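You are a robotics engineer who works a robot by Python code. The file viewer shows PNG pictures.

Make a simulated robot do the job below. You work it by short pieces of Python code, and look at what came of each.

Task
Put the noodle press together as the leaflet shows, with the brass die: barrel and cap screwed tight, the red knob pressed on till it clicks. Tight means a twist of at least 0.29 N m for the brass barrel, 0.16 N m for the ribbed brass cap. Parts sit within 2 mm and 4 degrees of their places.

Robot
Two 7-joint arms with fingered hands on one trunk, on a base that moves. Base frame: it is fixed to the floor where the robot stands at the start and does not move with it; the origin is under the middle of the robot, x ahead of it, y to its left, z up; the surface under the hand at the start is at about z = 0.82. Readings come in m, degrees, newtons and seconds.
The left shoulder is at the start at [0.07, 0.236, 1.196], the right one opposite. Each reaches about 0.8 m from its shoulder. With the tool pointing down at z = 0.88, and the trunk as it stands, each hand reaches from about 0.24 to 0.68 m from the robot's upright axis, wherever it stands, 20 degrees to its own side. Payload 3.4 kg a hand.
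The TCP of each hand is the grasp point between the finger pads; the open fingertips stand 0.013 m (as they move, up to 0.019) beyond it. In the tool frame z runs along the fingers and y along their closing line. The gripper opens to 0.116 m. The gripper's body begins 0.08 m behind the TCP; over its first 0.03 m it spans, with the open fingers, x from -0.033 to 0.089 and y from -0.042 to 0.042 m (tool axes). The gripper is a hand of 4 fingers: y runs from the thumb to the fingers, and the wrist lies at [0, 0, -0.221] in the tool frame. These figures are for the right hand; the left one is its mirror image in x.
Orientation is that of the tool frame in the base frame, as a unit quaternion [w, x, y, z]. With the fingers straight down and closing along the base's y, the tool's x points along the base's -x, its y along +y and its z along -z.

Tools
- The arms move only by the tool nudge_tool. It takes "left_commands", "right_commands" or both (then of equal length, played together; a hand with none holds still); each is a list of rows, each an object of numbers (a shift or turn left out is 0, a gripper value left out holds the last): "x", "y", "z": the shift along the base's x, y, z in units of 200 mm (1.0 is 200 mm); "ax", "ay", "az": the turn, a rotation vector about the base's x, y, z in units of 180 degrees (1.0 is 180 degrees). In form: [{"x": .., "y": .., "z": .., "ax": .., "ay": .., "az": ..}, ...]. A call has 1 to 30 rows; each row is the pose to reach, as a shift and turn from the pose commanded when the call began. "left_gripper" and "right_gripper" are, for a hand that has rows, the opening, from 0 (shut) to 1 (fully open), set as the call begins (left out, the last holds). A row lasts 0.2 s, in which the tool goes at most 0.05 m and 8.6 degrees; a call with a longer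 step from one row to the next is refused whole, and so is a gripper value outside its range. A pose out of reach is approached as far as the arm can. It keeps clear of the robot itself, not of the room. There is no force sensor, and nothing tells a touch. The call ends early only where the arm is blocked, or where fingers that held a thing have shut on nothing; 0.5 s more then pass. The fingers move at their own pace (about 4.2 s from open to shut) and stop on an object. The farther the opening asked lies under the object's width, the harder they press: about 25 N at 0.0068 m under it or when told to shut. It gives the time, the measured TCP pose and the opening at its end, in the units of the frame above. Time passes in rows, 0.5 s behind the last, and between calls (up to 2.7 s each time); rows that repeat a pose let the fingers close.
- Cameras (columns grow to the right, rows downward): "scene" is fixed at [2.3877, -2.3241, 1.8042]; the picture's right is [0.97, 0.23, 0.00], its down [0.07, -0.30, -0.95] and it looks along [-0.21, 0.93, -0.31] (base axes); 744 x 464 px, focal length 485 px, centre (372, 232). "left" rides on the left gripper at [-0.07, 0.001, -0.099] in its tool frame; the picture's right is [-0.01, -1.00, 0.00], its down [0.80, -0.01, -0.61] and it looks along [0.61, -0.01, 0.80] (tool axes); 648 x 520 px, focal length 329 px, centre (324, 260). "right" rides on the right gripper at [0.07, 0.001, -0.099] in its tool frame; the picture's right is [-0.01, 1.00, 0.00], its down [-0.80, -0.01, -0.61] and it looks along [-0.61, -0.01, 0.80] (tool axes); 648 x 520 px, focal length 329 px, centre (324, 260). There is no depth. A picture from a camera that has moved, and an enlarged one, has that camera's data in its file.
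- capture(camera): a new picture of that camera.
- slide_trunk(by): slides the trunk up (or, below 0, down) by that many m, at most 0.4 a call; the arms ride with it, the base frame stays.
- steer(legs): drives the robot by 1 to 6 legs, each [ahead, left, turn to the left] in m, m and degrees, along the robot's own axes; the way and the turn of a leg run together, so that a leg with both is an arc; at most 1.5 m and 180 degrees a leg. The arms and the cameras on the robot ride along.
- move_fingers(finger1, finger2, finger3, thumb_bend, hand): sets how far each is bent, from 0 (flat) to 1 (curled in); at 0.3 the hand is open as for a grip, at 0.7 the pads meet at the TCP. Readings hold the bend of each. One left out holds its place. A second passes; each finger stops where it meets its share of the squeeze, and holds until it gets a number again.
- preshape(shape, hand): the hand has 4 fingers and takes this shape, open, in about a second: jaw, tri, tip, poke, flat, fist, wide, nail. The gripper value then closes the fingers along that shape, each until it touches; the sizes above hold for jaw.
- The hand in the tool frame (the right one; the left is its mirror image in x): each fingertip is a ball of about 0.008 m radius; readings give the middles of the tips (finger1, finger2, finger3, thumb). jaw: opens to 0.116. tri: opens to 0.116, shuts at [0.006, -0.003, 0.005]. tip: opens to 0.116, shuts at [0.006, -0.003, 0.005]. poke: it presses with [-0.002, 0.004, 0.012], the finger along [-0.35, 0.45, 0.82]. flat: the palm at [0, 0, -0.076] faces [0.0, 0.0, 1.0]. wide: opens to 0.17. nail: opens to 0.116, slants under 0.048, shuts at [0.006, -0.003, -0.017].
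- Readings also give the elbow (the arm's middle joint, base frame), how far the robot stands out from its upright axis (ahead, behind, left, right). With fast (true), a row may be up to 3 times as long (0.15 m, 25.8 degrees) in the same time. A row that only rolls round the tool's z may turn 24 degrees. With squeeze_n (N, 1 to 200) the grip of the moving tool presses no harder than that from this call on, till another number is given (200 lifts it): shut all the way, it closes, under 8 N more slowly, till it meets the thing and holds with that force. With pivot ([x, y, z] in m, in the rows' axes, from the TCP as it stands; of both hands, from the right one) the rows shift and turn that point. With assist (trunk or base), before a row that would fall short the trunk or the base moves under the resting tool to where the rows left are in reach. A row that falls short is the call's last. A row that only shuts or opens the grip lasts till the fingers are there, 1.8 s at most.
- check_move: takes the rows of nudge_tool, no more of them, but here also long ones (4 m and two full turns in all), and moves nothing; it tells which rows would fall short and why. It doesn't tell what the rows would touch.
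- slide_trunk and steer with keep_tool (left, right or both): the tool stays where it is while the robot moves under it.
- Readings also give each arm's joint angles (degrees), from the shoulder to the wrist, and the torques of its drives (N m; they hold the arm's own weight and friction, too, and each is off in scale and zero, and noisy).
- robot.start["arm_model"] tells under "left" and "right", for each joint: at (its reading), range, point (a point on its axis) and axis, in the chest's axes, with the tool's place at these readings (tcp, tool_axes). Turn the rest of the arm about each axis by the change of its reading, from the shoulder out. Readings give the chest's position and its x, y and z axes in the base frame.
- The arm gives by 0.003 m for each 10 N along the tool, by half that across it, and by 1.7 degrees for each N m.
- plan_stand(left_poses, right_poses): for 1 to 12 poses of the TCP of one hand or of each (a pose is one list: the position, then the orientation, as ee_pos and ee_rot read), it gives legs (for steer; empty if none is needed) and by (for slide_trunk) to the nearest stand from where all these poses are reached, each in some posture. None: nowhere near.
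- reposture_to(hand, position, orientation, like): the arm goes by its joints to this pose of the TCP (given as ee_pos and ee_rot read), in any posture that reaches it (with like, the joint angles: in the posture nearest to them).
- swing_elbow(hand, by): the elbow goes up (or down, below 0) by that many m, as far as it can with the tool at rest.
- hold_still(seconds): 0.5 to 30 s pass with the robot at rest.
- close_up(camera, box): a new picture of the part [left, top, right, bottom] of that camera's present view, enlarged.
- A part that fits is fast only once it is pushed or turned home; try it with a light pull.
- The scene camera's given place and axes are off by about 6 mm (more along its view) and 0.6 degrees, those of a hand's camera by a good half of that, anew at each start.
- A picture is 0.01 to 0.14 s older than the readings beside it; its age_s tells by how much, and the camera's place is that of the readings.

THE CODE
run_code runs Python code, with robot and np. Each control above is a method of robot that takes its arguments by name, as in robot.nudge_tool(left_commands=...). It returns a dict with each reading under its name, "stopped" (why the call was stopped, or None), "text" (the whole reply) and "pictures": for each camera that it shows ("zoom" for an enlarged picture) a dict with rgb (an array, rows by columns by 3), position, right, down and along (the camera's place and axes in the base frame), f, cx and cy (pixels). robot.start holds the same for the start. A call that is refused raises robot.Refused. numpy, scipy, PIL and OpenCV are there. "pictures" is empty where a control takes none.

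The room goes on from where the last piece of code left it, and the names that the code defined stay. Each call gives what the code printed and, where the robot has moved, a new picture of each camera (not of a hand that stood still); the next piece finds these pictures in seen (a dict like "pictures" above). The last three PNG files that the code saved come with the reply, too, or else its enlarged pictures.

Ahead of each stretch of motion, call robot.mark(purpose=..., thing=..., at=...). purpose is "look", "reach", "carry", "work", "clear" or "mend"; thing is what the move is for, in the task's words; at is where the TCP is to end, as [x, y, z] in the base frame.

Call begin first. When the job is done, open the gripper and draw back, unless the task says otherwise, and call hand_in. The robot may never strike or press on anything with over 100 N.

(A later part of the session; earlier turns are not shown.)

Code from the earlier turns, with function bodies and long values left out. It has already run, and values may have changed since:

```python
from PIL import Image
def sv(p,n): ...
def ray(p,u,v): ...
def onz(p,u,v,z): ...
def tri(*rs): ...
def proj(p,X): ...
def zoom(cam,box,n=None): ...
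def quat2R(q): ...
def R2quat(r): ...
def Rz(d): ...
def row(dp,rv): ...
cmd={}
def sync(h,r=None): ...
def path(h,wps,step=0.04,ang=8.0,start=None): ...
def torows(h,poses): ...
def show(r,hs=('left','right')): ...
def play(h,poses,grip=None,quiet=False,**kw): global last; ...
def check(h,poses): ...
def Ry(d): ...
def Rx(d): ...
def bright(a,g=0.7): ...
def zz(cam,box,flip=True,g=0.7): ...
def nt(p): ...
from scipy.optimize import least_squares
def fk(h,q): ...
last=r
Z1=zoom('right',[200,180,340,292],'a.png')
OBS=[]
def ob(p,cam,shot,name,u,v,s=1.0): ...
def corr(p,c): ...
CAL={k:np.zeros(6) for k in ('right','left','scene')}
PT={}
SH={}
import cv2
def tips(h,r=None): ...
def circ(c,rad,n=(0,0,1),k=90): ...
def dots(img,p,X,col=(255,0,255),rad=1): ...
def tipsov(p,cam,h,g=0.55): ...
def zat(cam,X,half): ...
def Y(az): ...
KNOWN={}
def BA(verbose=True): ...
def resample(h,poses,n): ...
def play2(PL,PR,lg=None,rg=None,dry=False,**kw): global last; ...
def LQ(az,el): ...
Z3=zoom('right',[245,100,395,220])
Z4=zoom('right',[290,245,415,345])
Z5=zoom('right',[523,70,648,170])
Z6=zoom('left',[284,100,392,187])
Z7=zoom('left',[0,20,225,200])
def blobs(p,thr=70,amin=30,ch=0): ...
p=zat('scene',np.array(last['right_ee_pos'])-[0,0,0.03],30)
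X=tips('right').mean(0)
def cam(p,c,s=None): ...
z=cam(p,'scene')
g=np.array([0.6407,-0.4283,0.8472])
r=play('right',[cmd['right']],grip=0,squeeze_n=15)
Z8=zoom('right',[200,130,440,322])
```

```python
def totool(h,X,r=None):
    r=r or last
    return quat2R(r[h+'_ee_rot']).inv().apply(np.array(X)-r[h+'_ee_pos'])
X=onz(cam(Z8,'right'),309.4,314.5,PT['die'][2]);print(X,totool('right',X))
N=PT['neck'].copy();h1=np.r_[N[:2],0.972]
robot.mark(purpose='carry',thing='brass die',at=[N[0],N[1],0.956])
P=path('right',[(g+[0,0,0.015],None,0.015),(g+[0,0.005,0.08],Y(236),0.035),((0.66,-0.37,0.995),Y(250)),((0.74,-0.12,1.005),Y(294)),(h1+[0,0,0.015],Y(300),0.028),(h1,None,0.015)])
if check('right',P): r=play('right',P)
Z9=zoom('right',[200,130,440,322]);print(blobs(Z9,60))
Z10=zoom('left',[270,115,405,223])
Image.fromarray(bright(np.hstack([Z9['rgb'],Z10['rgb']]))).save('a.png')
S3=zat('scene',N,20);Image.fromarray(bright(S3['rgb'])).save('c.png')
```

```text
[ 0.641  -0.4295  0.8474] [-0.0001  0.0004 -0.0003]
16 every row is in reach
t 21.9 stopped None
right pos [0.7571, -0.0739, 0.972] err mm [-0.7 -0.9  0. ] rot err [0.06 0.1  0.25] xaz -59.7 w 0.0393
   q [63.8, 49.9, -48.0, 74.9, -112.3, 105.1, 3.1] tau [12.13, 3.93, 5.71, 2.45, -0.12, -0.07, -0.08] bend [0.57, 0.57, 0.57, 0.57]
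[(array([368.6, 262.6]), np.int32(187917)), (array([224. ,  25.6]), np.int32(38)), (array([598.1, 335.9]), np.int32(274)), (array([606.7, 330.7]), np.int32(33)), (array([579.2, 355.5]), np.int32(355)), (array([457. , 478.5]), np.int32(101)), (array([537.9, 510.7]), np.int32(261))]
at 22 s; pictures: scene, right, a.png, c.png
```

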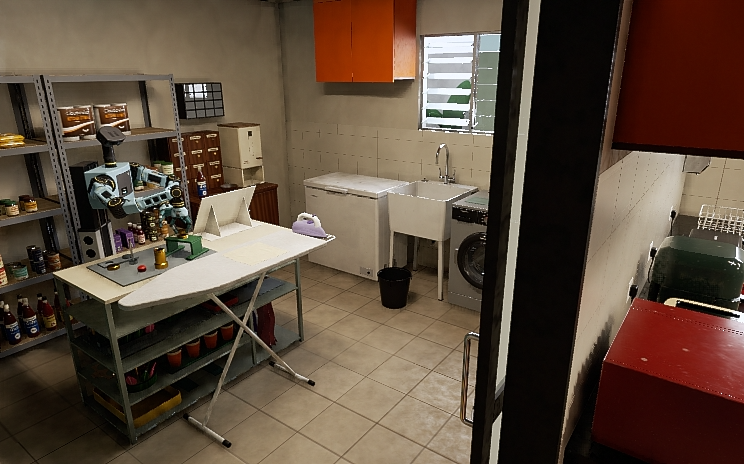

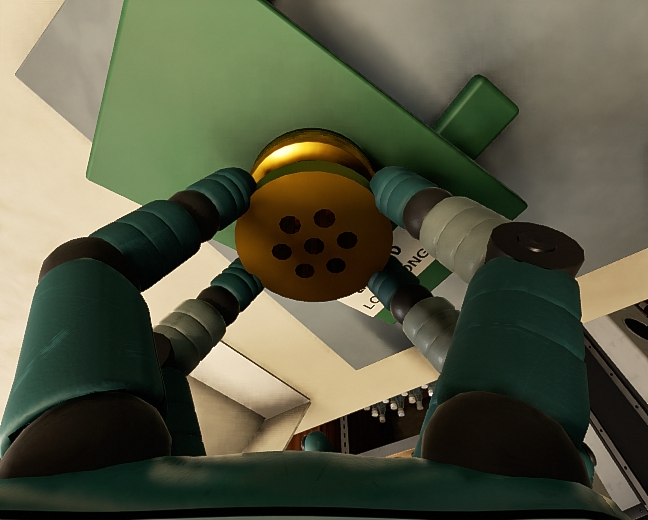

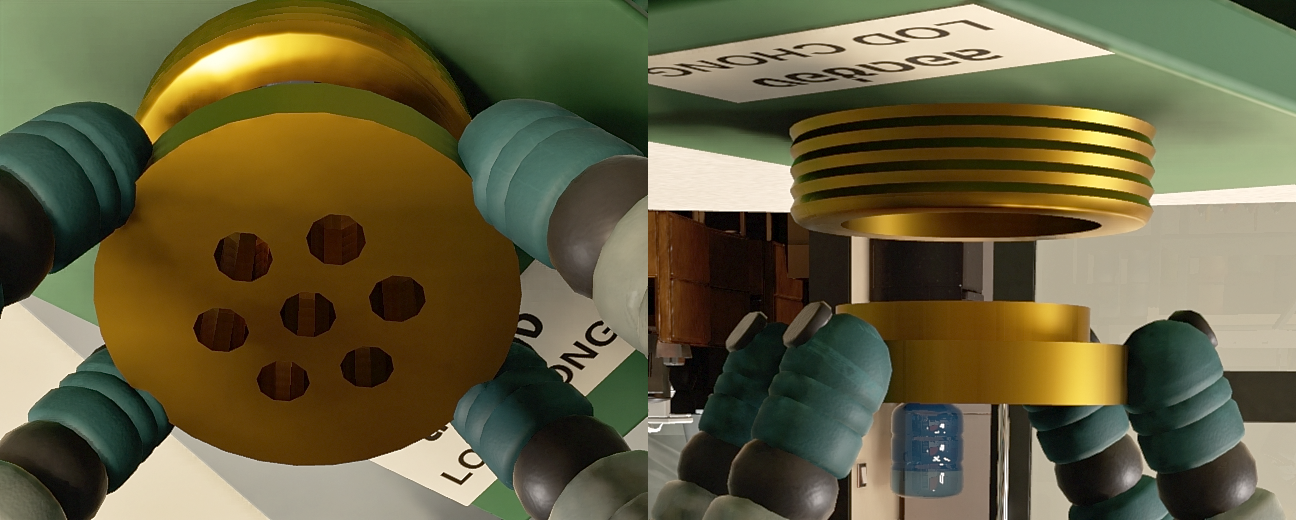

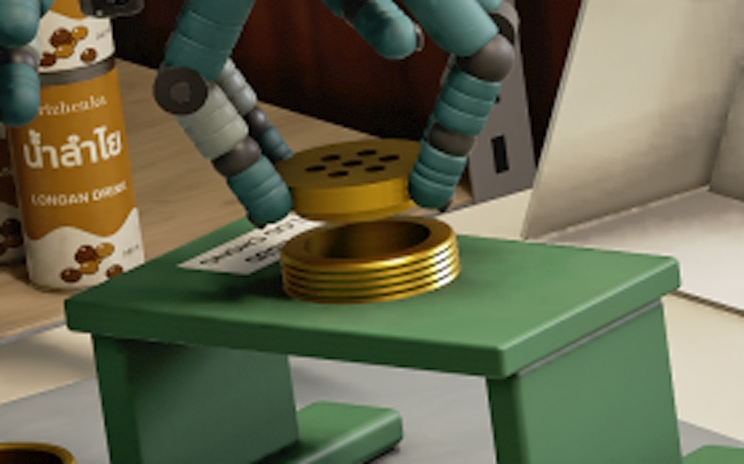

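```python
R4=seen['right']
zl=cam(Z10,'left','l2');zr=cam(Z9,'right');zs=cam(S3,'scene')
D=np.array(last['right_ee_pos'])+quat2R(last['right_ee_rot']).apply([-0.0001,0.0002,-0.0003]);print('die by arm',D, proj(zr,D))
print('die scene',proj(zs,D),'neck scene',proj(zs,N))
print('left: spigot pred',proj(zl,D-[0,0,.016]),'axis',proj(zl,np.r_[N[:2],D[2]-.016]),'neck',proj(zl,N))
def ov(p,q,items,g=0.7):
    im=np.ascontiguousarray(bright(p['rgb'],g))
    for it in items: dots(im,q,circ(it[0],it[1],k=60),it[2] if len(it)>2 else (255,0,255))
    return im
it=[(N,0.0208),(N-[0,0,0.0125],0.0286),(D,0.028,(0,255,255)),(D-[0,0,.016],0.020,(0,255,255))]
Z11=zoom('right',[240,105,390,225])
Image.fromarray(np.hstack([ov(Z11,cam(Z11,'right'),it),ov(Z10,zl,it)])).save('a.png')
Image.fromarray(ov(S3,zs,it)).save('b.png')
```

```text
die by arm [ 0.7569 -0.0739  0.9723] [315.2233 295.8569]
die scene [354.363 169.312] neck scene [367.8041 239.104 ]
left: spigot pred [312.7469 289.5887] axis [320.9054 289.7011] neck [321.8562 226.4371]
at 22 s; pictures: a.png, b.png
```

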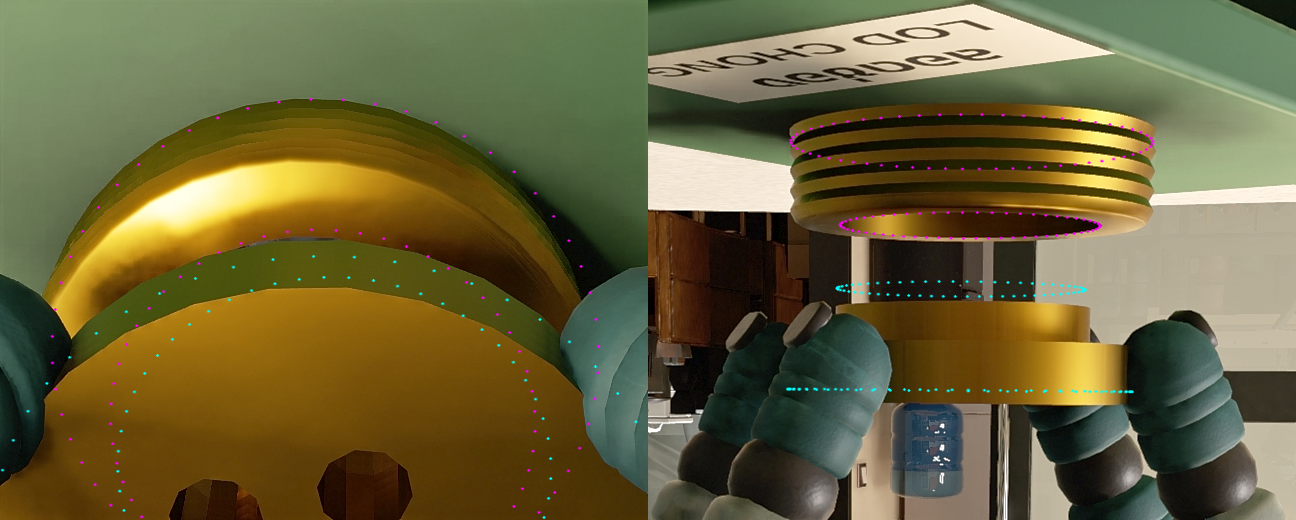

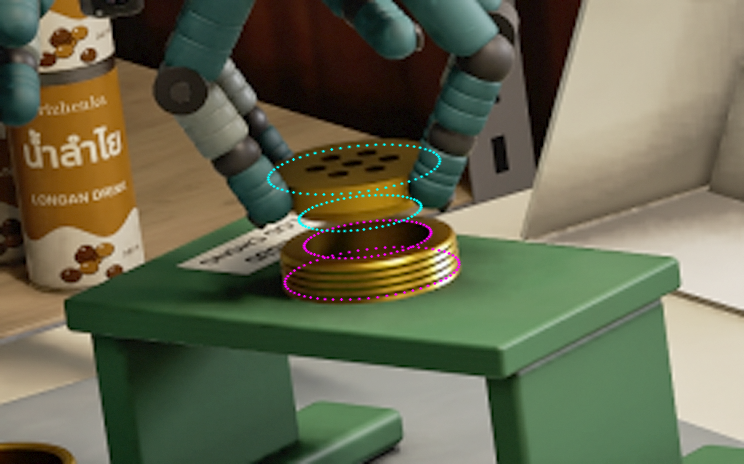

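```python
ob(Z9,'right','r4','dieH',308,315,1);ob(Z10,'left','l2','dieH',314,403,1.5);ob(S3,'scene','s','dieH',353,163,1.2);ob(S3,'scene','s','neck',367.5,239,1.2)
ob(Z10,'left','l2','neck',323.5,225.5,1.5)
ob(Z11,'right','r4','neck',*(proj(cam(Z11,'right'),N)+[-9,6]),3)
ob(R4,'right','r4','lab3',374,317.5,1);ob(R4,'right','r4','matNL',356,369.5,1)
ob(Z8,'right','r3','die',309.4,314.5,3)
BA();print(PT['dieH']-PT['neck'])
```

```text
cost 2030.8662264965444
right [ 8.4778  0.9176 -1.5315] [ 0.4831 -0.1058 -0.3251]
left [ 3.5464  6.8291 20.4794] [ 2.331  -1.3355 -0.6083]
scene [-3.3632  6.6485 15.1213] [-0.0706 -0.5731  0.3444]
l1 [ 0.14 -0.23  0.01] [0.03 0.02 0.03]
l2 [-0.04  0.42  0.56] [ 0.18 -0.14 -0.08]
r0 [-0.67 -0.09 -0.03] [-0.02 -0.14  0.04]
r1 [ 2.59  0.13 -0.68] [0.01 0.14 0.14]
r2 [-0.05  1.41  1.04] [-0.11 -0.06  0.08]
r3 [-0.32  0.02 -0.01] [-0.   -0.01 -0.  ]
r4 [ 0.46 -2.13 -0.37] [ 0.19  0.14 -0.28]
barrel [ 0.7429 -0.2681  0.9314] [1. 1. 1.]
cap [ 0.5078 -0.3436  0.8498] [0.8 0.8 1. ]
die [ 0.6373 -0.4276  0.8463] [0.6 0.6 0.9]
dieH [ 0.7548 -0.0782  0.9742] [0.6 0.7 0.8]
knob [ 0.6818 -0.3391  0.8589] [0.6 0.6 0.8]
lab1 [ 0.6768 -0.012   0.9439] [0.7 0.6 0.9]
lab2 [ 0.7044 -0.0159  0.9423] [0.7 0.6 0.9]
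lab3 [ 0.6975 -0.063   0.9436] [0.6 0.6 0.8]
matNL [0.5703 0.1594 0.824 ] [1.  1.1 1.5]
neck [ 0.755  -0.0752  0.9474] [0.6 0.6 0.8]
piston [ 0.5632 -0.2583  0.8495] [0.7 0.7 1. ]
plateFR [ 0.8385 -0.1212  0.93  ] [1.6 1.2 1.5]
plateNR [ 0.6603 -0.1124  0.9295] [1.4 1.2 1.6]
rodtip [ 0.5647 -0.259   0.9742] [0.7 0.6 0.9]
steel [ 0.4848 -0.2075  0.8502] [0.9 0.9 1.1]
  res ('right', 'r0', 'cap') [-0.0804 -1.8815]
  res ('right', 'r0', 'knob') [0.1429 1.7388]
  res ('right', 'r1', 'neck') [-22.2786   1.9485]
  res ('right', 'r1', 'matNL') [-2.0916 -3.1979]
  res ('left', 'l1', 'matNL') [ 1.1906 -1.8481]
  res ('scene', 's', 'cap') [-3.3886 -0.3505]
  res ('scene', 's', 'die') [1.6933 1.7565]
  res ('scene', 's', 'knob') [ 1.9714 -1.223 ]
  res ('right', '', 'kF') [-1.6235  0.4645]
  res ('left', 'l2', 'neck') [ 1.6703 -4.5496]
  res ('left', 'l2', 'knob') [-1.5985 -1.5618]
  res ('left', 'l2', 'lab1') [-1.5355 -0.7118]
  res ('left', 'l2', 'lab3') [4.4069 8.6487]
  res ('right', 'r1', 'lab1') [1.985  4.4608]
  res ('right', 'r1', 'lab2') [-1.6798 -3.0734]
  res ('right', 'r1', 'lab3') [26.8972 -1.3733]
  res ('right', 'r4', 'dieH') [-4.2084  1.9562]
  res ('left', 'l2', 'dieH') [-6.0258 -0.883 ]
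  res ('scene', 's', 'dieH') [-2.147   2.8147]
  res ('scene', 's', 'neck') [-0.9978 -1.5994]
  res ('left', 'l2', 'neck') [ 0.8923 -4.1543]
  res ('right', 'r4', 'neck') [-2.9032 13.6934]
  res ('right', 'r4', 'lab3') [ 23.2706 -36.789 ]
  res ('right', 'r4', 'matNL') [-3.2424  3.9384]
[-0.0002 -0.003   0.0268]
at 22 s; pictures: none, as the robot has not moved
```

```python
OBS[:]=[o for o in OBS if not (o[2]=='r4' and o[3]=='lab3')]
BA();print(PT['dieH']-PT['neck'])
```

```text
cost 14.111117535506262
right [4.2543 1.4485 2.992 ] [ 0.1151 -0.1528  0.1989]
left [ 0.1563  0.0362 -0.0462] [ 0.002  -0.0157 -0.0263]
scene [1.8275 1.8842 2.4614] [-0.0957 -0.507   0.1692]
l1 [0.   0.03 0.01] [-0.  0. -0.]
l2 [ 0.   -0.03 -0.01] [ 0. -0. -0.]
r0 [-0.    0.07 -0.03] [-0.04 -0.01  0.04]
r1 [-0.   -0.08 -0.33] [ 0.04  0.02 -0.04]
r2 [0.   0.23 0.38] [-0.02 -0.02  0.01]
r3 [-0.13 -0.   -0.  ] [ 0.   -0.01 -0.  ]
r4 [ 0.25 -0.12  0.08] [ 0.02  0.   -0.  ]
barrel [ 0.7489 -0.2715  0.9324] [1. 1. 1.]
cap [ 0.514  -0.3452  0.8497] [0.8 0.8 1. ]
die [ 0.641  -0.4291  0.847 ] [0.6 0.6 0.9]
dieH [ 0.7562 -0.0724  0.9741] [0.6 0.7 0.8]
knob [ 0.6855 -0.342   0.8587] [0.6 0.6 0.8]
lab1 [ 0.687  -0.0178  0.9326] [0.7 0.7 0.9]
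lab2 [ 0.717  -0.02    0.9325] [0.8 0.6 0.9]
lab3 [ 0.7129 -0.0795  0.9326] [0.7 0.7 0.8]
matNL [0.5787 0.155  0.8292] [1.  1.1 1.5]
neck [ 0.7576 -0.0723  0.9461] [0.6 0.6 0.8]
piston [ 0.5686 -0.261   0.8501] [0.7 0.7 1. ]
plateFR [ 0.8441 -0.1265  0.9312] [1.6 1.2 1.5]
plateNR [ 0.6661 -0.1166  0.9309] [1.4 1.2 1.6]
rodtip [ 0.5694 -0.2616  0.9745] [0.7 0.6 0.9]
steel [ 0.4907 -0.21    0.8507] [0.9 0.9 1.1]
  res ('right', 'r0', 'matNL') [-0.3194  1.6958]
[-0.0014 -0.0001  0.028 ]
at 22 s; pictures: none, as the robot has not moved
```

```python
N=PT['neck'].copy()
c=cmd['right'][0]+[0.0014,0.0002,0]
robot.mark(purpose='carry',thing='brass die',at=(c-[0,0,0.018]).tolist())
r=play('right',path('right',[(c-[0,0,0.005],None,0.006),(c-[0,0,0.018],None,0.0035)]))
Z10=zoom('left',[270,115,405,223]);S3=zat('scene',N,20)
Image.fromarray(bright(Z10['rgb'])).save('a.png');Image.fromarray(bright(S3['rgb'])).save('c.png')
```

```text
t 23.6 stopped None
right pos [0.758, -0.0737, 0.9559] err mm [-1.2 -0.9  1.9] rot err [0.16 0.04 0.1 ] xaz -59.9 w 0.0393
   q [62.2, 49.6, -48.6, 73.9, -112.8, 102.7, 2.6] tau [12.33, 3.37, 5.35, 1.91, -0.26, -0.09, -0.1] bend [0.57, 0.57, 0.57, 0.57]
at 24 s; pictures: scene, right, a.png, c.png
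```

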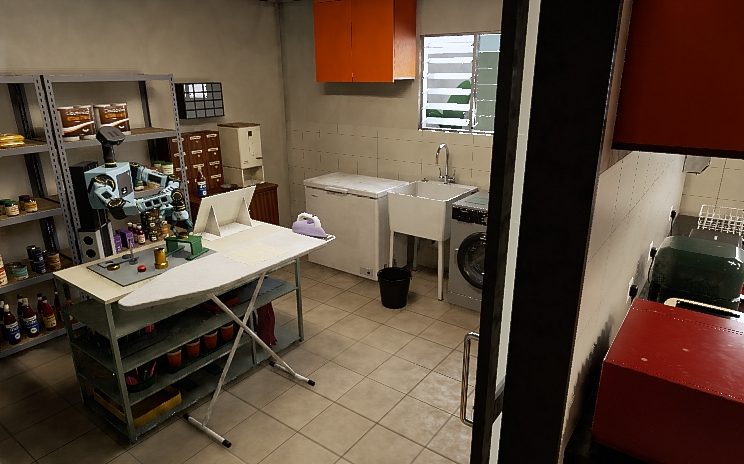

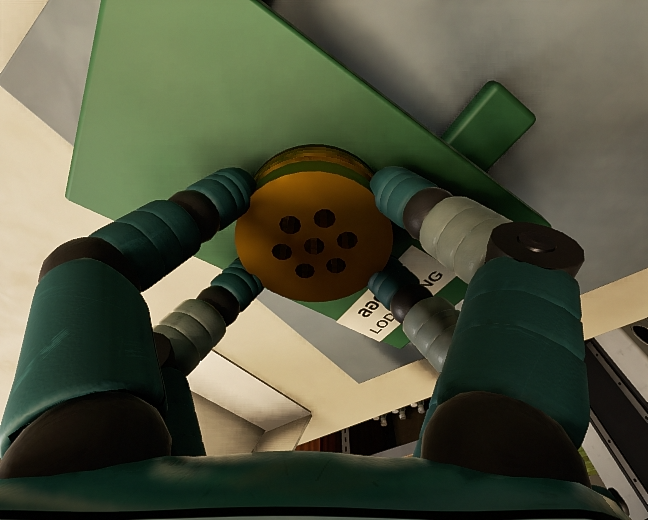

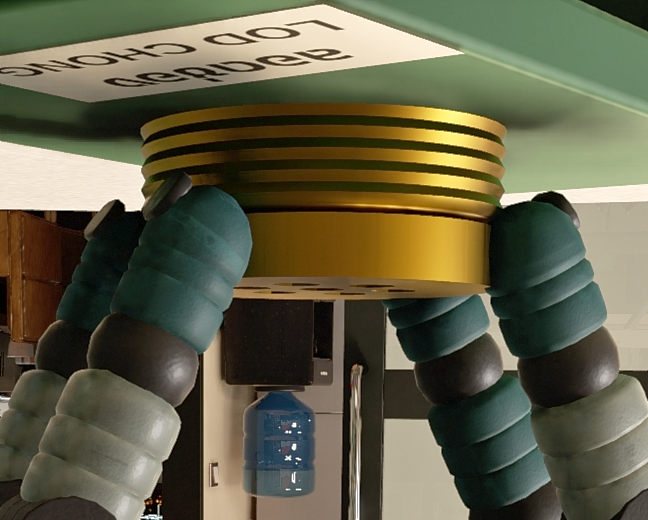

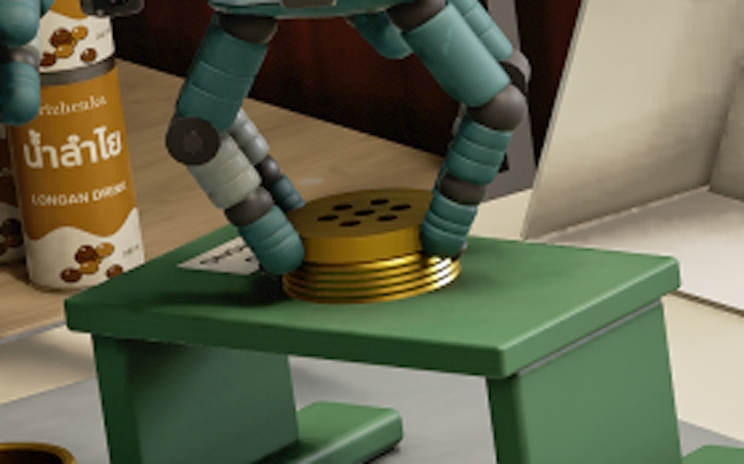

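```python
c=cmd['right'][0]
robot.mark(purpose='clear',thing='brass die',at=(c+[0,0,0.04]).tolist())
r=play('right',[cmd['right']],grip=0.6,quiet=True)
Bp=PT['barrel'].copy();hb=np.r_[Bp[:2]+[0.0003,0.001],0.962]
robot.mark(purpose='reach',thing='brass barrel',at=[hb[0],hb[1],0.912])
P=path('right',[(c+[0,0,0.03],None,0.015),((0.757,-0.10,1.0),Y(322)),((0.75,-0.25,0.995),Y(410)),(hb+[0,0,0.012],Y(430)),(hb,None)])
if check('right',P): r=play('right',P)
Z12=zoom('right',[215,115,415,275]);Z10=zoom('left',[270,115,405,223])
Image.fromarray(np.hstack([ov(Z12,cam(Z12,'right'),[(Bp,0.0228)]),ov(Z10,cam(Z10,'left','l2'),[(N+[0,0,0.01],0.028)])])).save('a.png')
```

```text
20 every row is in reach
t 29.5 stopped None
right pos [0.7484, -0.2726, 0.9626] err mm [-0.8 -2.1  0.6] rot err [0.12 0.23 0.05] xaz 70.0 w 0.0696
   q [63.9, 69.7, -53.7, 63.5, -103.1, 96.3, -152.3] tau [8.47, 5.87, 5.03, 1.57, -0.02, -0.08, -0.09] bend [0.46, 0.46, 0.46, 0.46]
at 29 s; pictures: scene, right, a.png
```

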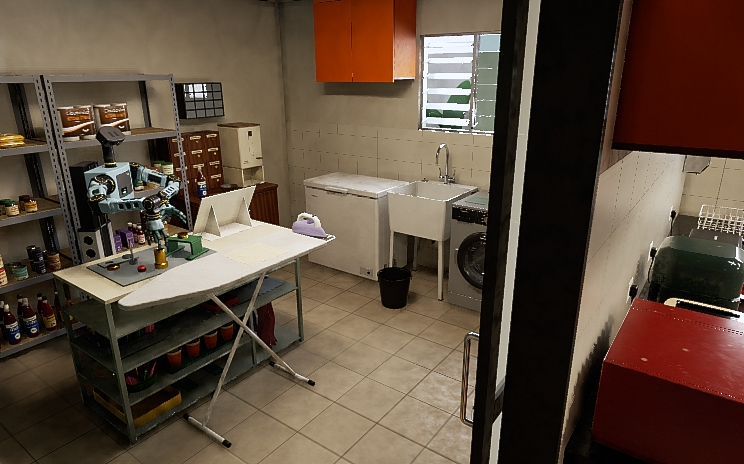

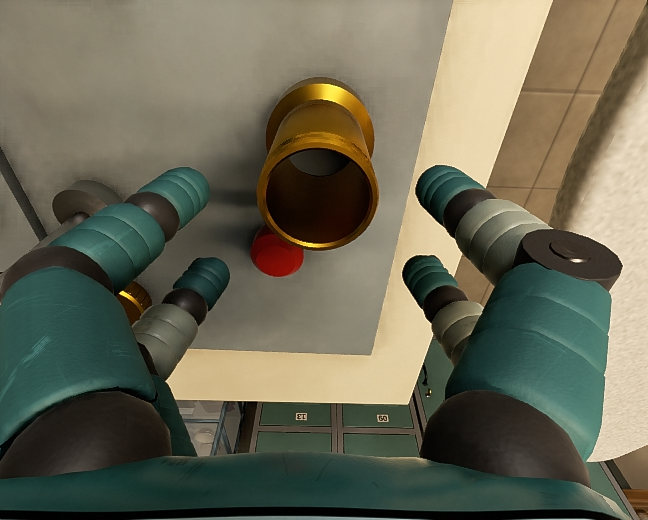

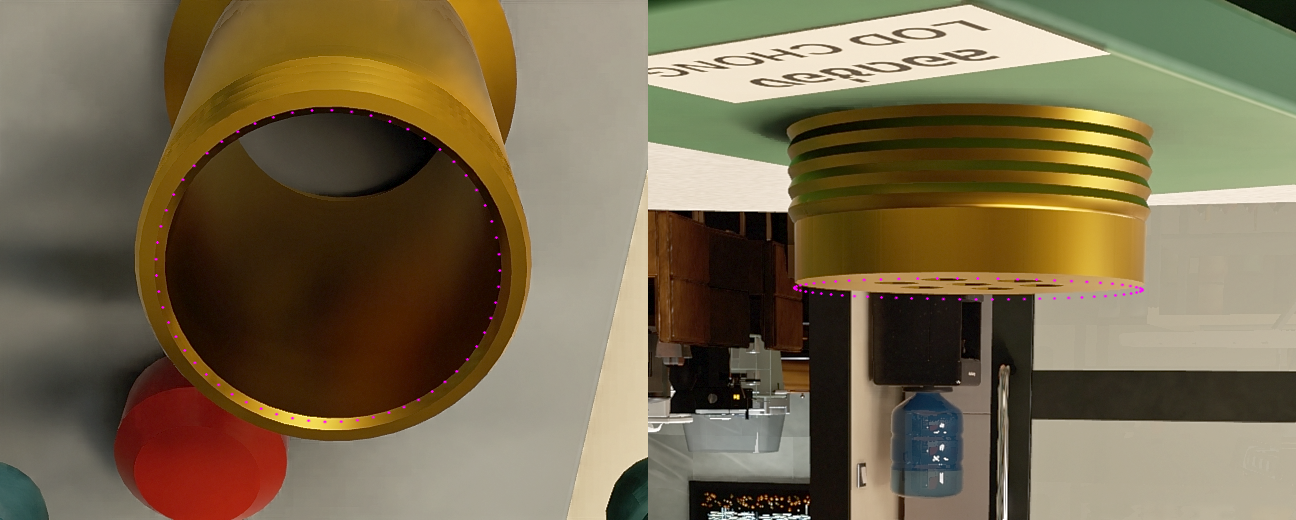

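```python
R5=seen['right']
g=np.r_[hb[:2]+[0.0003,0],0.913]
r=play('right',path('right',[(g+[0,0,0.012],None,0.02),(g,None,0.012)]),quiet=True)
r=play('right',[cmd['right']],grip=0,squeeze_n=25);print(r['right_fingertips'])
Z13=zoom('right',[190,80,440,280]);Z14=zoom('right',[190,210,440,410]);rB=r
SB=zat('scene',Bp-[0,0,0.05],25)
if 0.02<r['right_grip_width']<0.045:
    h2=np.r_[0.7587,-0.0724,1.047]
    robot.mark(purpose='carry',thing='brass barrel',at=[h2[0],h2[1],1.02])
    P=path('right',[(g+[0,0,0.015],None,0.015),(g+[0,0.005,0.10],Y(433),0.035),((0.752,-0.22,1.06),Y(440)),(h2+[0,-0.015,0.017],Y(458)),(h2+[0,0,0.008],Y(460)),(h2,None)])
    if check('right',P): r=play('right',P)
Z15=zoom('right',[190,80,440,280]);Z16=zoom('right',[190,210,440,410])
Z17=zoom('left',[215,120,465,320]);S4=zat('scene',N+[0,0,0.05],30)
Image.fromarray(bright(np.vstack([np.hstack([Z13['rgb'],Z15['rgb']]),np.hstack([Z14['rgb'],Z16['rgb']])]))).save('a.png')
Image.fromarray(bright(Z17['rgb'])).save('b.png');Image.fromarray(bright(np.hstack([SB['rgb'],S4['rgb']]))).save('c.png')
```

```text
t 33.0 stopped None
right pos [0.7477, -0.2729, 0.9125] err mm [-1.8 -2.4 -0.5] rot err [-0.   -0.    0.05] xaz 70.0 w 0.0338
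   q [58.4, 68.9, -55.0, 62.2, -102.2, 89.4, -152.5] tau [9.11, 7.04, 5.65, 1.43, -0.07, -0.1, -0.06] bend [0.58, 0.59, 0.6, 0.58]
[[0.0183, 0.0257, 0.0052], [-0.0191, 0.0248, 0.0036], [-0.0188, -0.0213, 0.0051], [0.0195, -0.0244, 0.0043]]
12 every row is in reach
t 35.9 stopped None
right pos [0.7581, -0.0744, 1.0457] err mm [-0.6 -2.  -1.3] rot err [ 0.06  0.25 -0.18] xaz 99.8 w 0.0338
   q [84.0, 52.7, -66.3, 72.3, -99.5, 106.8, -154.8] tau [13.81, 1.9, 7.47, 1.78, -0.01, -0.06, -0.07] bend [0.58, 0.58, 0.6, 0.58]
at 36 s; pictures: scene, right, a.png, b.png, c.png
```

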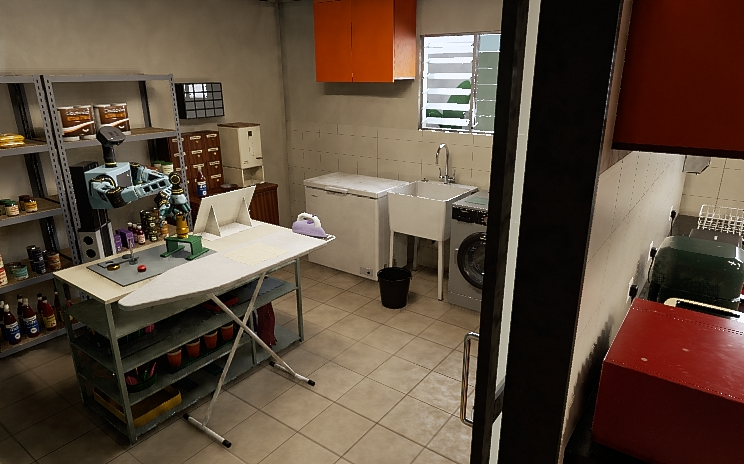

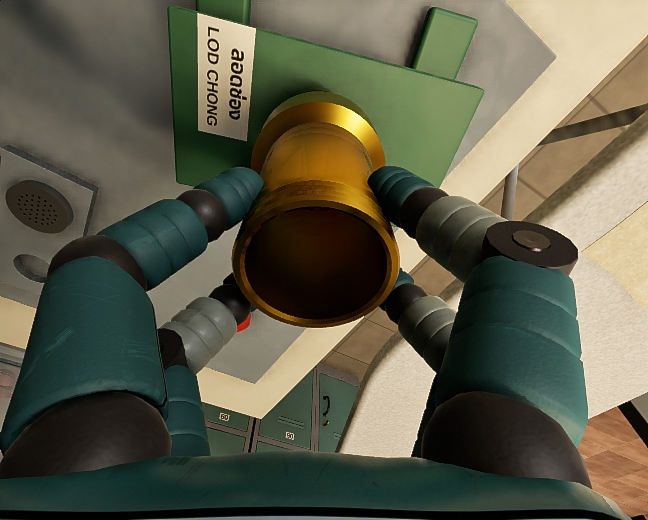

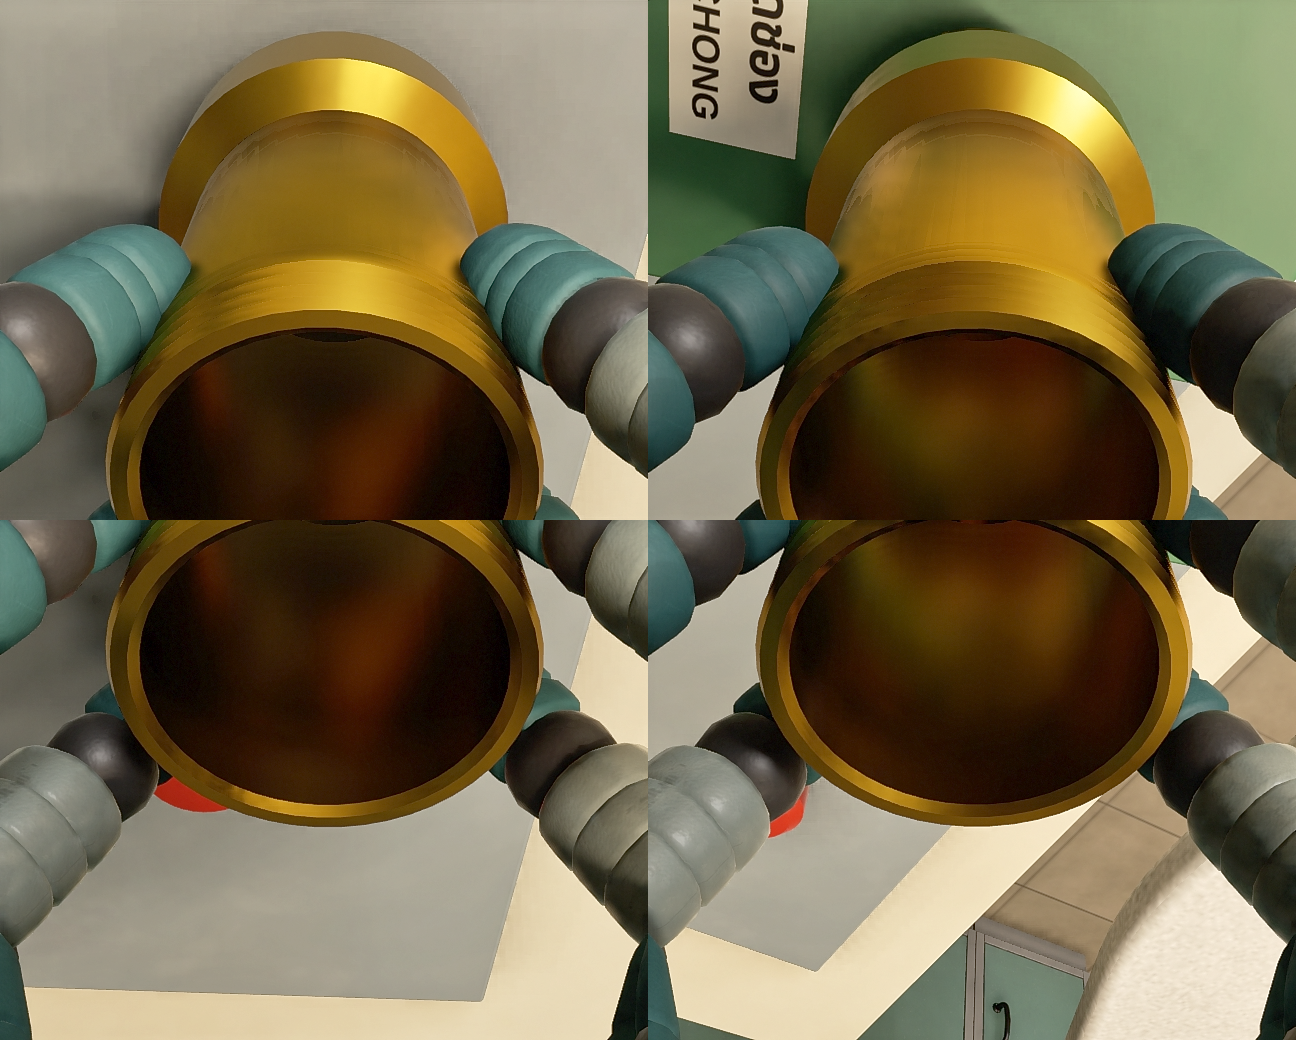

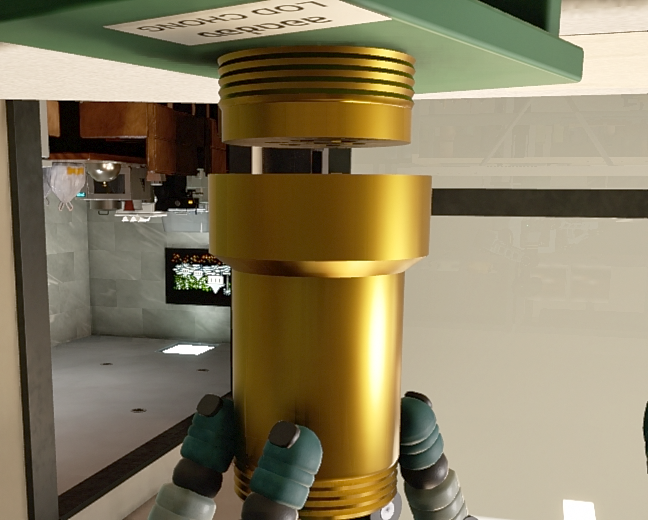

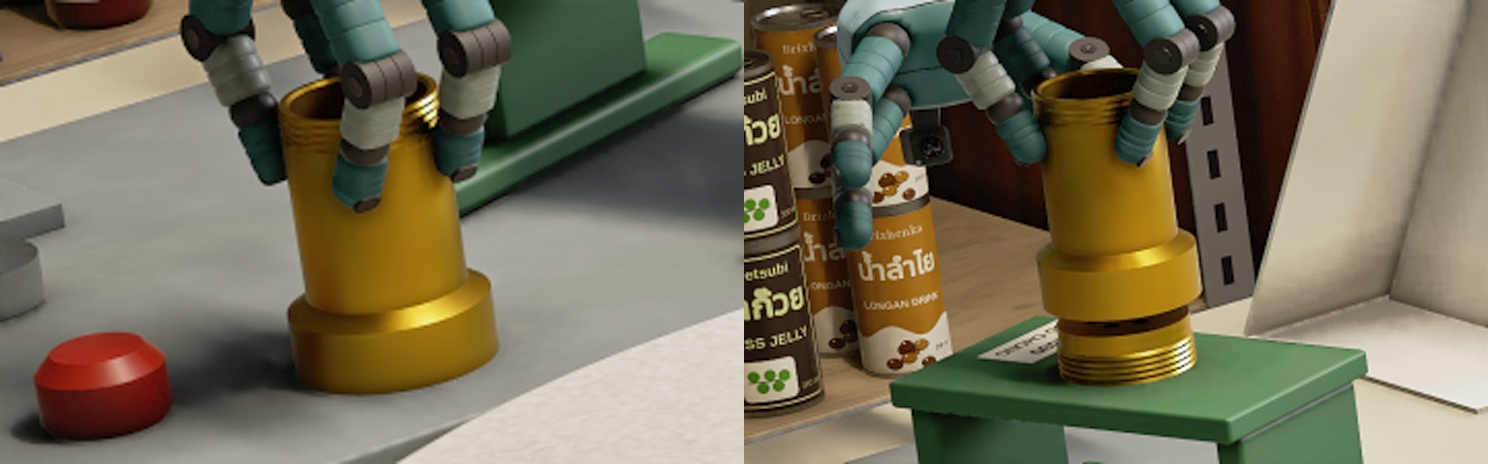

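```python
R6=seen['right']
Z18=zoom('right',[150,0,350,160]);Image.fromarray(Z18['rgb']).save('a.png')
def corner(p,uv,w=7):
    g_=cv2.cvtColor(np.ascontiguousarray(p['rgb']).astype(np.uint8),cv2.COLOR_RGB2GRAY)
    c=np.array([[uv]],np.float32)-0.5
    cv2.cornerSubPix(g_,c,(w,w),(-1,-1),(3,50,0.001));return c[0,0]+0.5
def uvz(pfull,pz,uv):
    o,d=ray(pfull,*uv);return proj(pz,o+d)
for n,uv in dict(lab1=(197,13),lab2=(256,28),lab3=(247.5,141),lab4=(198,130.5)).items():
    c=corner(Z18,uvz(R6,Z18,uv));print(n,c);ob(Z18,'right','r6',n,*c,1.5)
ob(Z1,'right','r1','lab4',331,50,1.5);ob(R4,'right','r4','lab4',374,317.5,1)
ob(Z12,'right','r5','barrel',*(proj(cam(Z12,'right'),Bp)+[5,-3]),2)
BA()
def fitcirc(views,c0,r0,fixr=False,fixz=None):
    def res(x):
        c=x[:3].copy();rad=r0 if fixr else x[3]
        if fixz is not None:c[2]=fixz
        out=[]
        for q,pts in views:
            pr=proj(q,circ(c,rad,k=1440))
            for p_ in pts:
                dd=np.linalg.norm(pr-p_,axis=1);i=dd.argmin();t=pr[(i+1)%1440]-pr[i-1];t/=np.linalg.norm(t)
                e=np.array(p_)-pr[i];out.append(np.sign(t[0]*e[1]-t[1]*e[0])*dd[i] if dd[i]>1.5 else t[0]*e[1]-t[1]*e[0])
        return np.r_[out,(x-np.r_[c0,r0])*10]
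    o=least_squares(res,np.r_[c0,r0],x_scale=1e-3,diff_step=1e-5);return o.x,np.round(o.fun[:-4],1)
zl=cam(Z17,'left','l2');zr=cam(Z15,'right','r6')
def side(q,ul,ur,v,A):
    """silhouette edges at row v -> lateral offset from vertical axis A (mm, toward picture right), radius, z"""
    out=[]
    for u in (ul,ur):
        o,d=ray(q,u,v);h=d[:2]/np.linalg.norm(d[:2]);w=np.array(A[:2])-o[:2]
        out.append((-(h[0]*w[1]-h[1]*w[0]),o[2]+d[2]/np.linalg.norm(d[:2])*(w@h)))
    return np.round([(out[0][0]+out[1][0])/2*1000,abs(out[1][0]-out[0][0])/2*1000,(out[0][1]+out[1][1])/2*1000],1)
N=PT['neck'].copy()
print('view az',np.degrees(np.arctan2(*(N-zl['position'])[[1,0]])))
print('die',side(zl,223,411,138,N),'collar',side(zl,209.5,431.5,176,N),side(zl,210,429,254,N),'tube',side(zl,231,403,280,N),side(zl,234,400,460,N))
print(fitcirc([(zr,[(332,57),(158,215),(507,215),(182,130),(486,130)])],np.r_[N[:2],0.988],0.0335,fixz=side(zl,210,429,254,N)[2]/1000))
print(fitcirc([(cam(Z16,'right','r6'),[(142,135),(511,135),(326,284)]),(zr,[(326,329)])],np.r_[N[:2],1.066],0.0228,fixz=1.066))
Image.fromarray(ov(Z15,zr,[(np.r_[N[:2],0.9885],0.0335),(np.r_[N[:2],0.9645],0.0335),(np.r_[N[:2],1.066],0.0225)])).save('b.png')
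```

```text
lab1 [154.1234  41.0378]
lab2 [343.0432  92.7725]
lab3 [313.5061 457.6281]
lab4 [156.5869 422.869 ]
cost 2527.47192279489
right [ 3.981   1.2879 -7.2753] [ 0.1977  0.3011 -0.2198]
left [ 7.265  -3.5627  9.1434] [ 0.0089 -1.3671 -0.2297]
scene [13.0487  3.3401  0.4099] [-0.1989 -0.6994  0.4498]
l1 [-0.01 -0.13 -0.05] [ 0.02 -0.01  0.01]
l2 [0.21 0.03 0.3 ] [-0.02 -0.12 -0.03]
r0 [-0.98 -0.19  0.11] [ 0.02 -0.2   0.11]
r1 [2.69 2.12 0.66] [-0.11  0.2   0.15]
r2 [-0.46  0.87  2.47] [-0.07 -0.13  0.07]
r3 [-0.3  -0.62 -0.04] [ 0.03 -0.01  0.  ]
r4 [ 1.94 -0.81 -4.28] [ 0.09  0.33 -0.37]
r5 [-0.67  0.59  0.1 ] [-0.03 -0.03 -0.01]
r6 [-1.95 -2.38  0.69] [ 0.11 -0.12  0.03]
barrel [ 0.7495 -0.2703  0.9314] [0.5 0.5 0.9]
cap [ 0.5074 -0.3448  0.8503] [0.7 0.7 1. ]
die [ 0.6399 -0.4303  0.846 ] [0.5 0.5 0.9]
dieH [ 0.7548 -0.0734  0.972 ] [0.5 0.5 0.8]
knob [ 0.6851 -0.3399  0.8589] [0.5 0.5 0.8]
lab1 [ 0.6834 -0.0112  0.9349] [0.5 0.5 0.8]
lab2 [ 0.7127 -0.0142  0.9345] [0.5 0.4 0.8]
lab3 [ 0.7109 -0.0738  0.9336] [0.4 0.4 0.8]
lab4 [ 0.6845 -0.0648  0.9488] [0.4 0.4 0.9]
matNL [0.5705 0.1596 0.832 ] [0.9 1.1 1.5]
neck [ 0.7577 -0.0721  0.9452] [0.4 0.4 0.8]
piston [ 0.5666 -0.2596  0.8491] [0.6 0.6 1. ]
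plateFR [ 0.8446 -0.1216  0.9313] [1.5 1.1 1.5]
plateNR [ 0.6642 -0.1125  0.9303] [1.3 1.2 1.6]
rodtip [ 0.5679 -0.2613  0.9751] [0.5 0.5 0.9]
steel [ 0.4862 -0.2079  0.8495] [0.8 0.8 1.1]
  res ('right', 'r0', 'cap') [ 0.8027 -3.5555]
  res ('right', 'r0', 'rodtip') [-1.9494 -0.1605]
  res ('right', 'r1', 'knob') [-0.3407 -2.15  ]
  res ('right', 'r1', 'neck') [-12.3627  -6.1649]
  res ('right', 'r1', 'plateFR') [-0.3428 -1.5829]
  res ('right', 'r1', 'matNL') [-1.2273 -4.7055]
  res ('right', 'r0', 'matNL') [-0.9333  2.0641]
  res ('scene', 's', 'cap') [-6.0436 -1.8651]
  res ('scene', 's', 'die') [0.5292 2.1471]
  res ('scene', 's', 'knob') [ 2.6155 -2.2914]
  res ('scene', 's', 'barrel') [2.6934 0.1133]
  res ('scene', 's', 'piston') [1.6619 0.2617]
  res ('scene', 's', 'plateFR') [ 1.7442 -1.7438]
  res ('right', 'r2', 'cap') [-1.2438  1.5223]
  res ('left', 'l2', 'neck') [-0.679  -1.8173]
  res ('left', 'l2', 'lab2') [7.0309 0.961 ]
  res ('right', 'r1', 'lab1') [ 1.7961 -2.9537]
  res ('right', 'r1', 'lab2') [-0.3199 -6.8203]
  res ('right', 'r1', 'lab3') [ 0.866  -3.3228]
  res ('right', 'r4', 'dieH') [-6.4316  2.8742]
  res ('left', 'l2', 'dieH') [-8.5462 -1.6875]
  res ('scene', 's', 'dieH') [-2.9907  2.6854]
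  res ('left', 'l2', 'neck') [-1.59   -1.1937]
  res ('right', 'r4', 'neck') [-8.6798  9.831 ]
  res ('right', 'r4', 'matNL') [-4.8663  3.0485]
  res ('right', 'r6', 'lab2') [-3.8075  5.792 ]
  res ('right', 'r6', 'lab3') [ 2.2206 -0.3691]
  res ('right', 'r6', 'lab4') [-0.7215 -9.6996]
  res ('right', 'r1', 'lab4') [13.4053 26.3776]
  res ('right', 'r4', 'lab4') [ 43.9195 -29.6942]
view az -38.86716285219089
die [ -2.   26.7 954.1] collar [ -0.9  31.8 964.6] [ -0.8  31.9 986.6] tube [ -1.4  25.3 994.3] [  -0.6   25.4 1049.1]
(array([ 0.7571, -0.0666,  0.988 ,  0.0352]), array([-3.5, -1. , -3. ,  2.6,  4.9]))
(array([ 0.7574, -0.067 ,  1.066 ,  0.0232]), array([-0.3, -0.3,  0.5,  0.4]))
at 36 s; pictures: a.png, b.png
```

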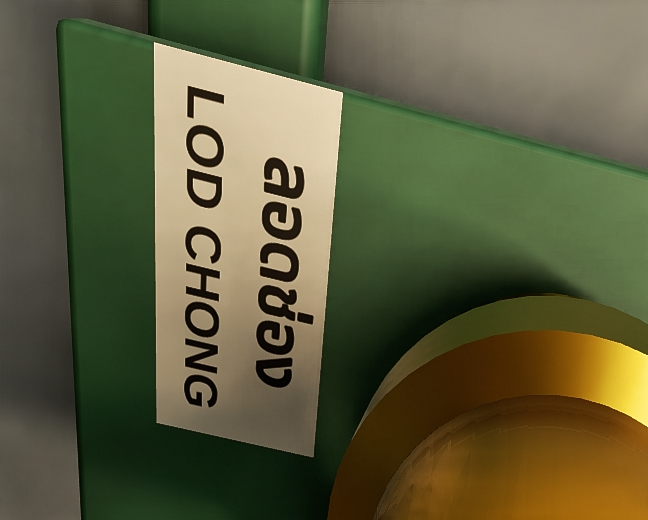

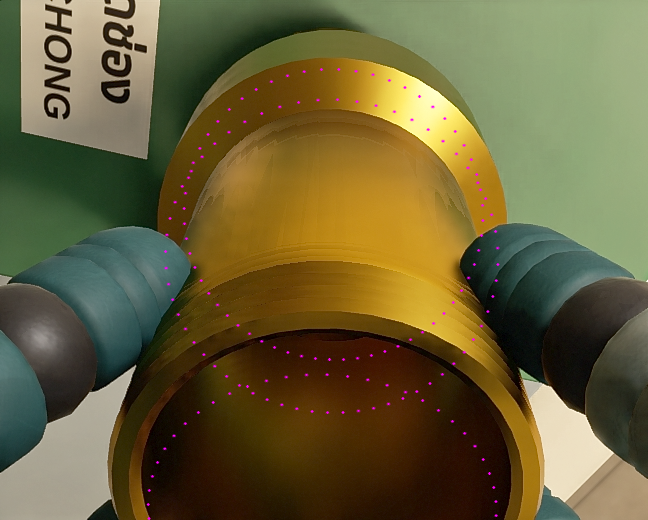

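```python
OBS[:]=[o for o in OBS if not (o[2]=='r4' and o[3]=='lab4')]
BA();N=PT['neck'].copy()
zl=cam(Z17,'left','l2');zr=cam(Z15,'right','r6')
print('die',side(zl,223,411,138,N),'collar',side(zl,209.5,431.5,176,N),side(zl,210,429,254,N),'tube',side(zl,231,403,280,N),side(zl,234,400,460,N))
print(fitcirc([(zr,[(332,57),(158,215),(507,215)])],np.r_[N[:2],0.988],0.0335,fixz=side(zl,210,429,254,N)[2]/1000))
print(fitcirc([(cam(Z16,'right','r6'),[(142,135),(511,135),(326,284)]),(zr,[(326,329)])],np.r_[N[:2],1.066],0.0228,fixz=1.067))
zs=cam(S4,'scene')
it=[(np.r_[N[:2],0.9885],0.0328),(np.r_[N[:2],0.9655],0.0328),(np.r_[N[:2],1.067],0.0222)]
Image.fromarray(ov(Z15,zr,it)).save('b.png');Image.fromarray(ov(S4,zs,it)).save('c.png')
```

```text
cost 14.967654670673365
right [4.006  1.3629 2.8512] [ 0.0894 -0.1562  0.2092]
left [0.2298 0.0785 0.1741] [ 0.0005 -0.0187 -0.0212]
scene [2.514  1.6655 1.6534] [-0.097  -0.5106  0.1608]
l1 [0.   0.03 0.01] [-0.01  0.   -0.  ]
l2 [ 0.01 -0.03 -0.01] [ 0.01 -0.    0.  ]
r0 [ 0.04  0.08 -0.01] [-0.04 -0.01  0.04]
r1 [-0.01 -0.   -0.3 ] [ 0.03  0.02 -0.04]
r2 [-0.04  0.24  0.41] [-0.02 -0.02  0.01]
r3 [-0.16  0.01 -0.  ] [-0.   -0.01 -0.  ]
r4 [ 0.3  -0.24  0.07] [0.03 0.01 0.  ]
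r5 [-0.05  0.17  0.03] [-0.01 -0.   -0.  ]
r6 [-0.09 -0.18 -0.1 ] [ 0.01 -0.01  0.  ]
barrel [ 0.7492 -0.2715  0.9323] [0.5 0.5 0.9]
cap [ 0.5141 -0.3454  0.8497] [0.7 0.7 1. ]
die [ 0.6412 -0.4293  0.847 ] [0.5 0.5 0.9]
dieH [ 0.7565 -0.0725  0.9742] [0.5 0.6 0.8]
knob [ 0.6857 -0.3421  0.8588] [0.5 0.5 0.8]
lab1 [ 0.6873 -0.018   0.9326] [0.5 0.5 0.8]
lab2 [ 0.7172 -0.0201  0.9326] [0.5 0.4 0.8]
lab3 [ 0.7134 -0.0798  0.9326] [0.4 0.4 0.8]
lab4 [ 0.6837 -0.0779  0.9329] [0.5 0.5 1. ]
matNL [0.579  0.155  0.8293] [0.9 1.1 1.5]
neck [ 0.7579 -0.0724  0.9462] [0.4 0.4 0.8]
piston [ 0.5689 -0.2612  0.8501] [0.6 0.6 1. ]
plateFR [ 0.8445 -0.1267  0.9314] [1.5 1.1 1.5]
plateNR [ 0.6664 -0.1167  0.931 ] [1.3 1.2 1.6]
rodtip [ 0.5695 -0.2618  0.9746] [0.5 0.5 0.9]
steel [ 0.4908 -0.2102  0.8507] [0.8 0.8 1.1]
  res ('right', 'r0', 'matNL') [-0.3671  1.7233]
die [ -2.2  27.8 955. ] collar [ -1.1  33.1 966. ] [ -1.   33.2 988.9] tube [ -1.6  26.3 996.9] [  -0.7   26.5 1054. ]
(array([ 0.759 , -0.0712,  0.988 ,  0.0331]), array([ 0., -0., -0.]))
(array([ 0.7592, -0.069 ,  1.066 ,  0.0214]), array([-0.5, -0.5,  0.7,  0.6]))
at 36 s; pictures: b.png, c.png
```

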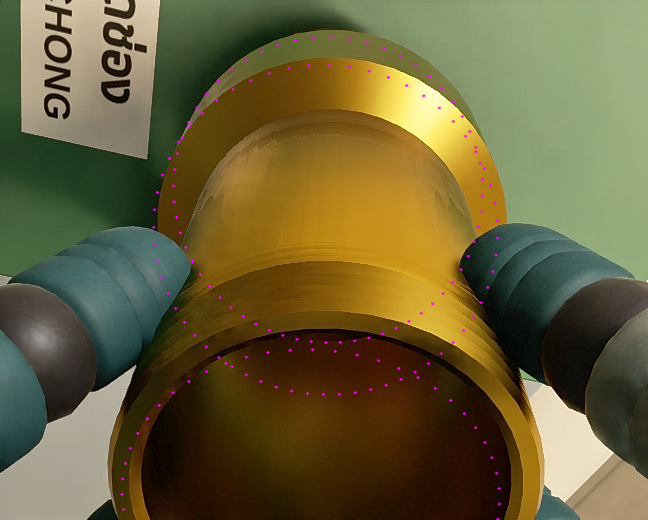

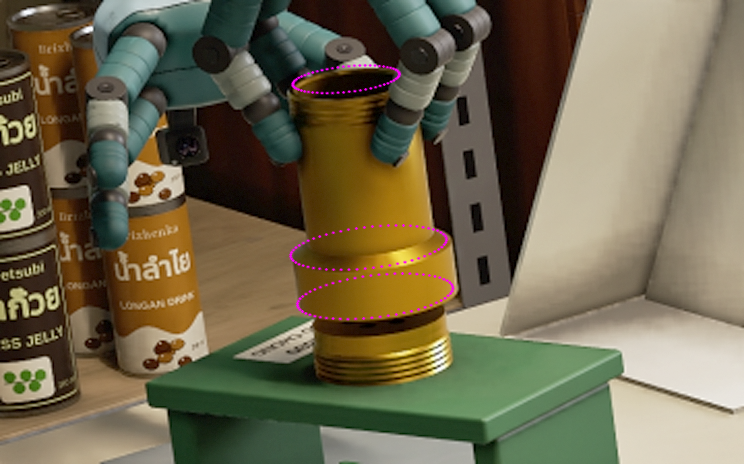

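```python
c=cmd['right'][0]+[-0.0011,-0.0009,0]
robot.mark(purpose='carry',thing='brass barrel',at=(c-[0,0,0.026]).tolist())
r=play('right',path('right',[(c-[0,0,0.006],None,0.007),(c-[0,0,0.026],None,0.004)]))
Z17=zoom('left',[240,100,415,240]);S4=zat('scene',N+[0,0,0.05],30)
Image.fromarray(bright(Z17['rgb'])).save('b.png');Image.fromarray(bright(S4['rgb'])).save('c.png')
```

```text
t 37.5 stopped None
right pos [0.7569, -0.0745, 1.0247] err mm [-0.7 -1.2  3.7] rot err [ 0.16  0.01 -0.27] xaz 99.7 w 0.0339
   q [81.3, 53.8, -66.8, 73.7, -99.8, 103.7, -154.6] tau [10.6, 1.1, 5.09, 0.65, -0.07, -0.28, -0.14] bend [0.58, 0.59, 0.6, 0.58]
at 37 s; pictures: scene, right, b.png, c.png
```

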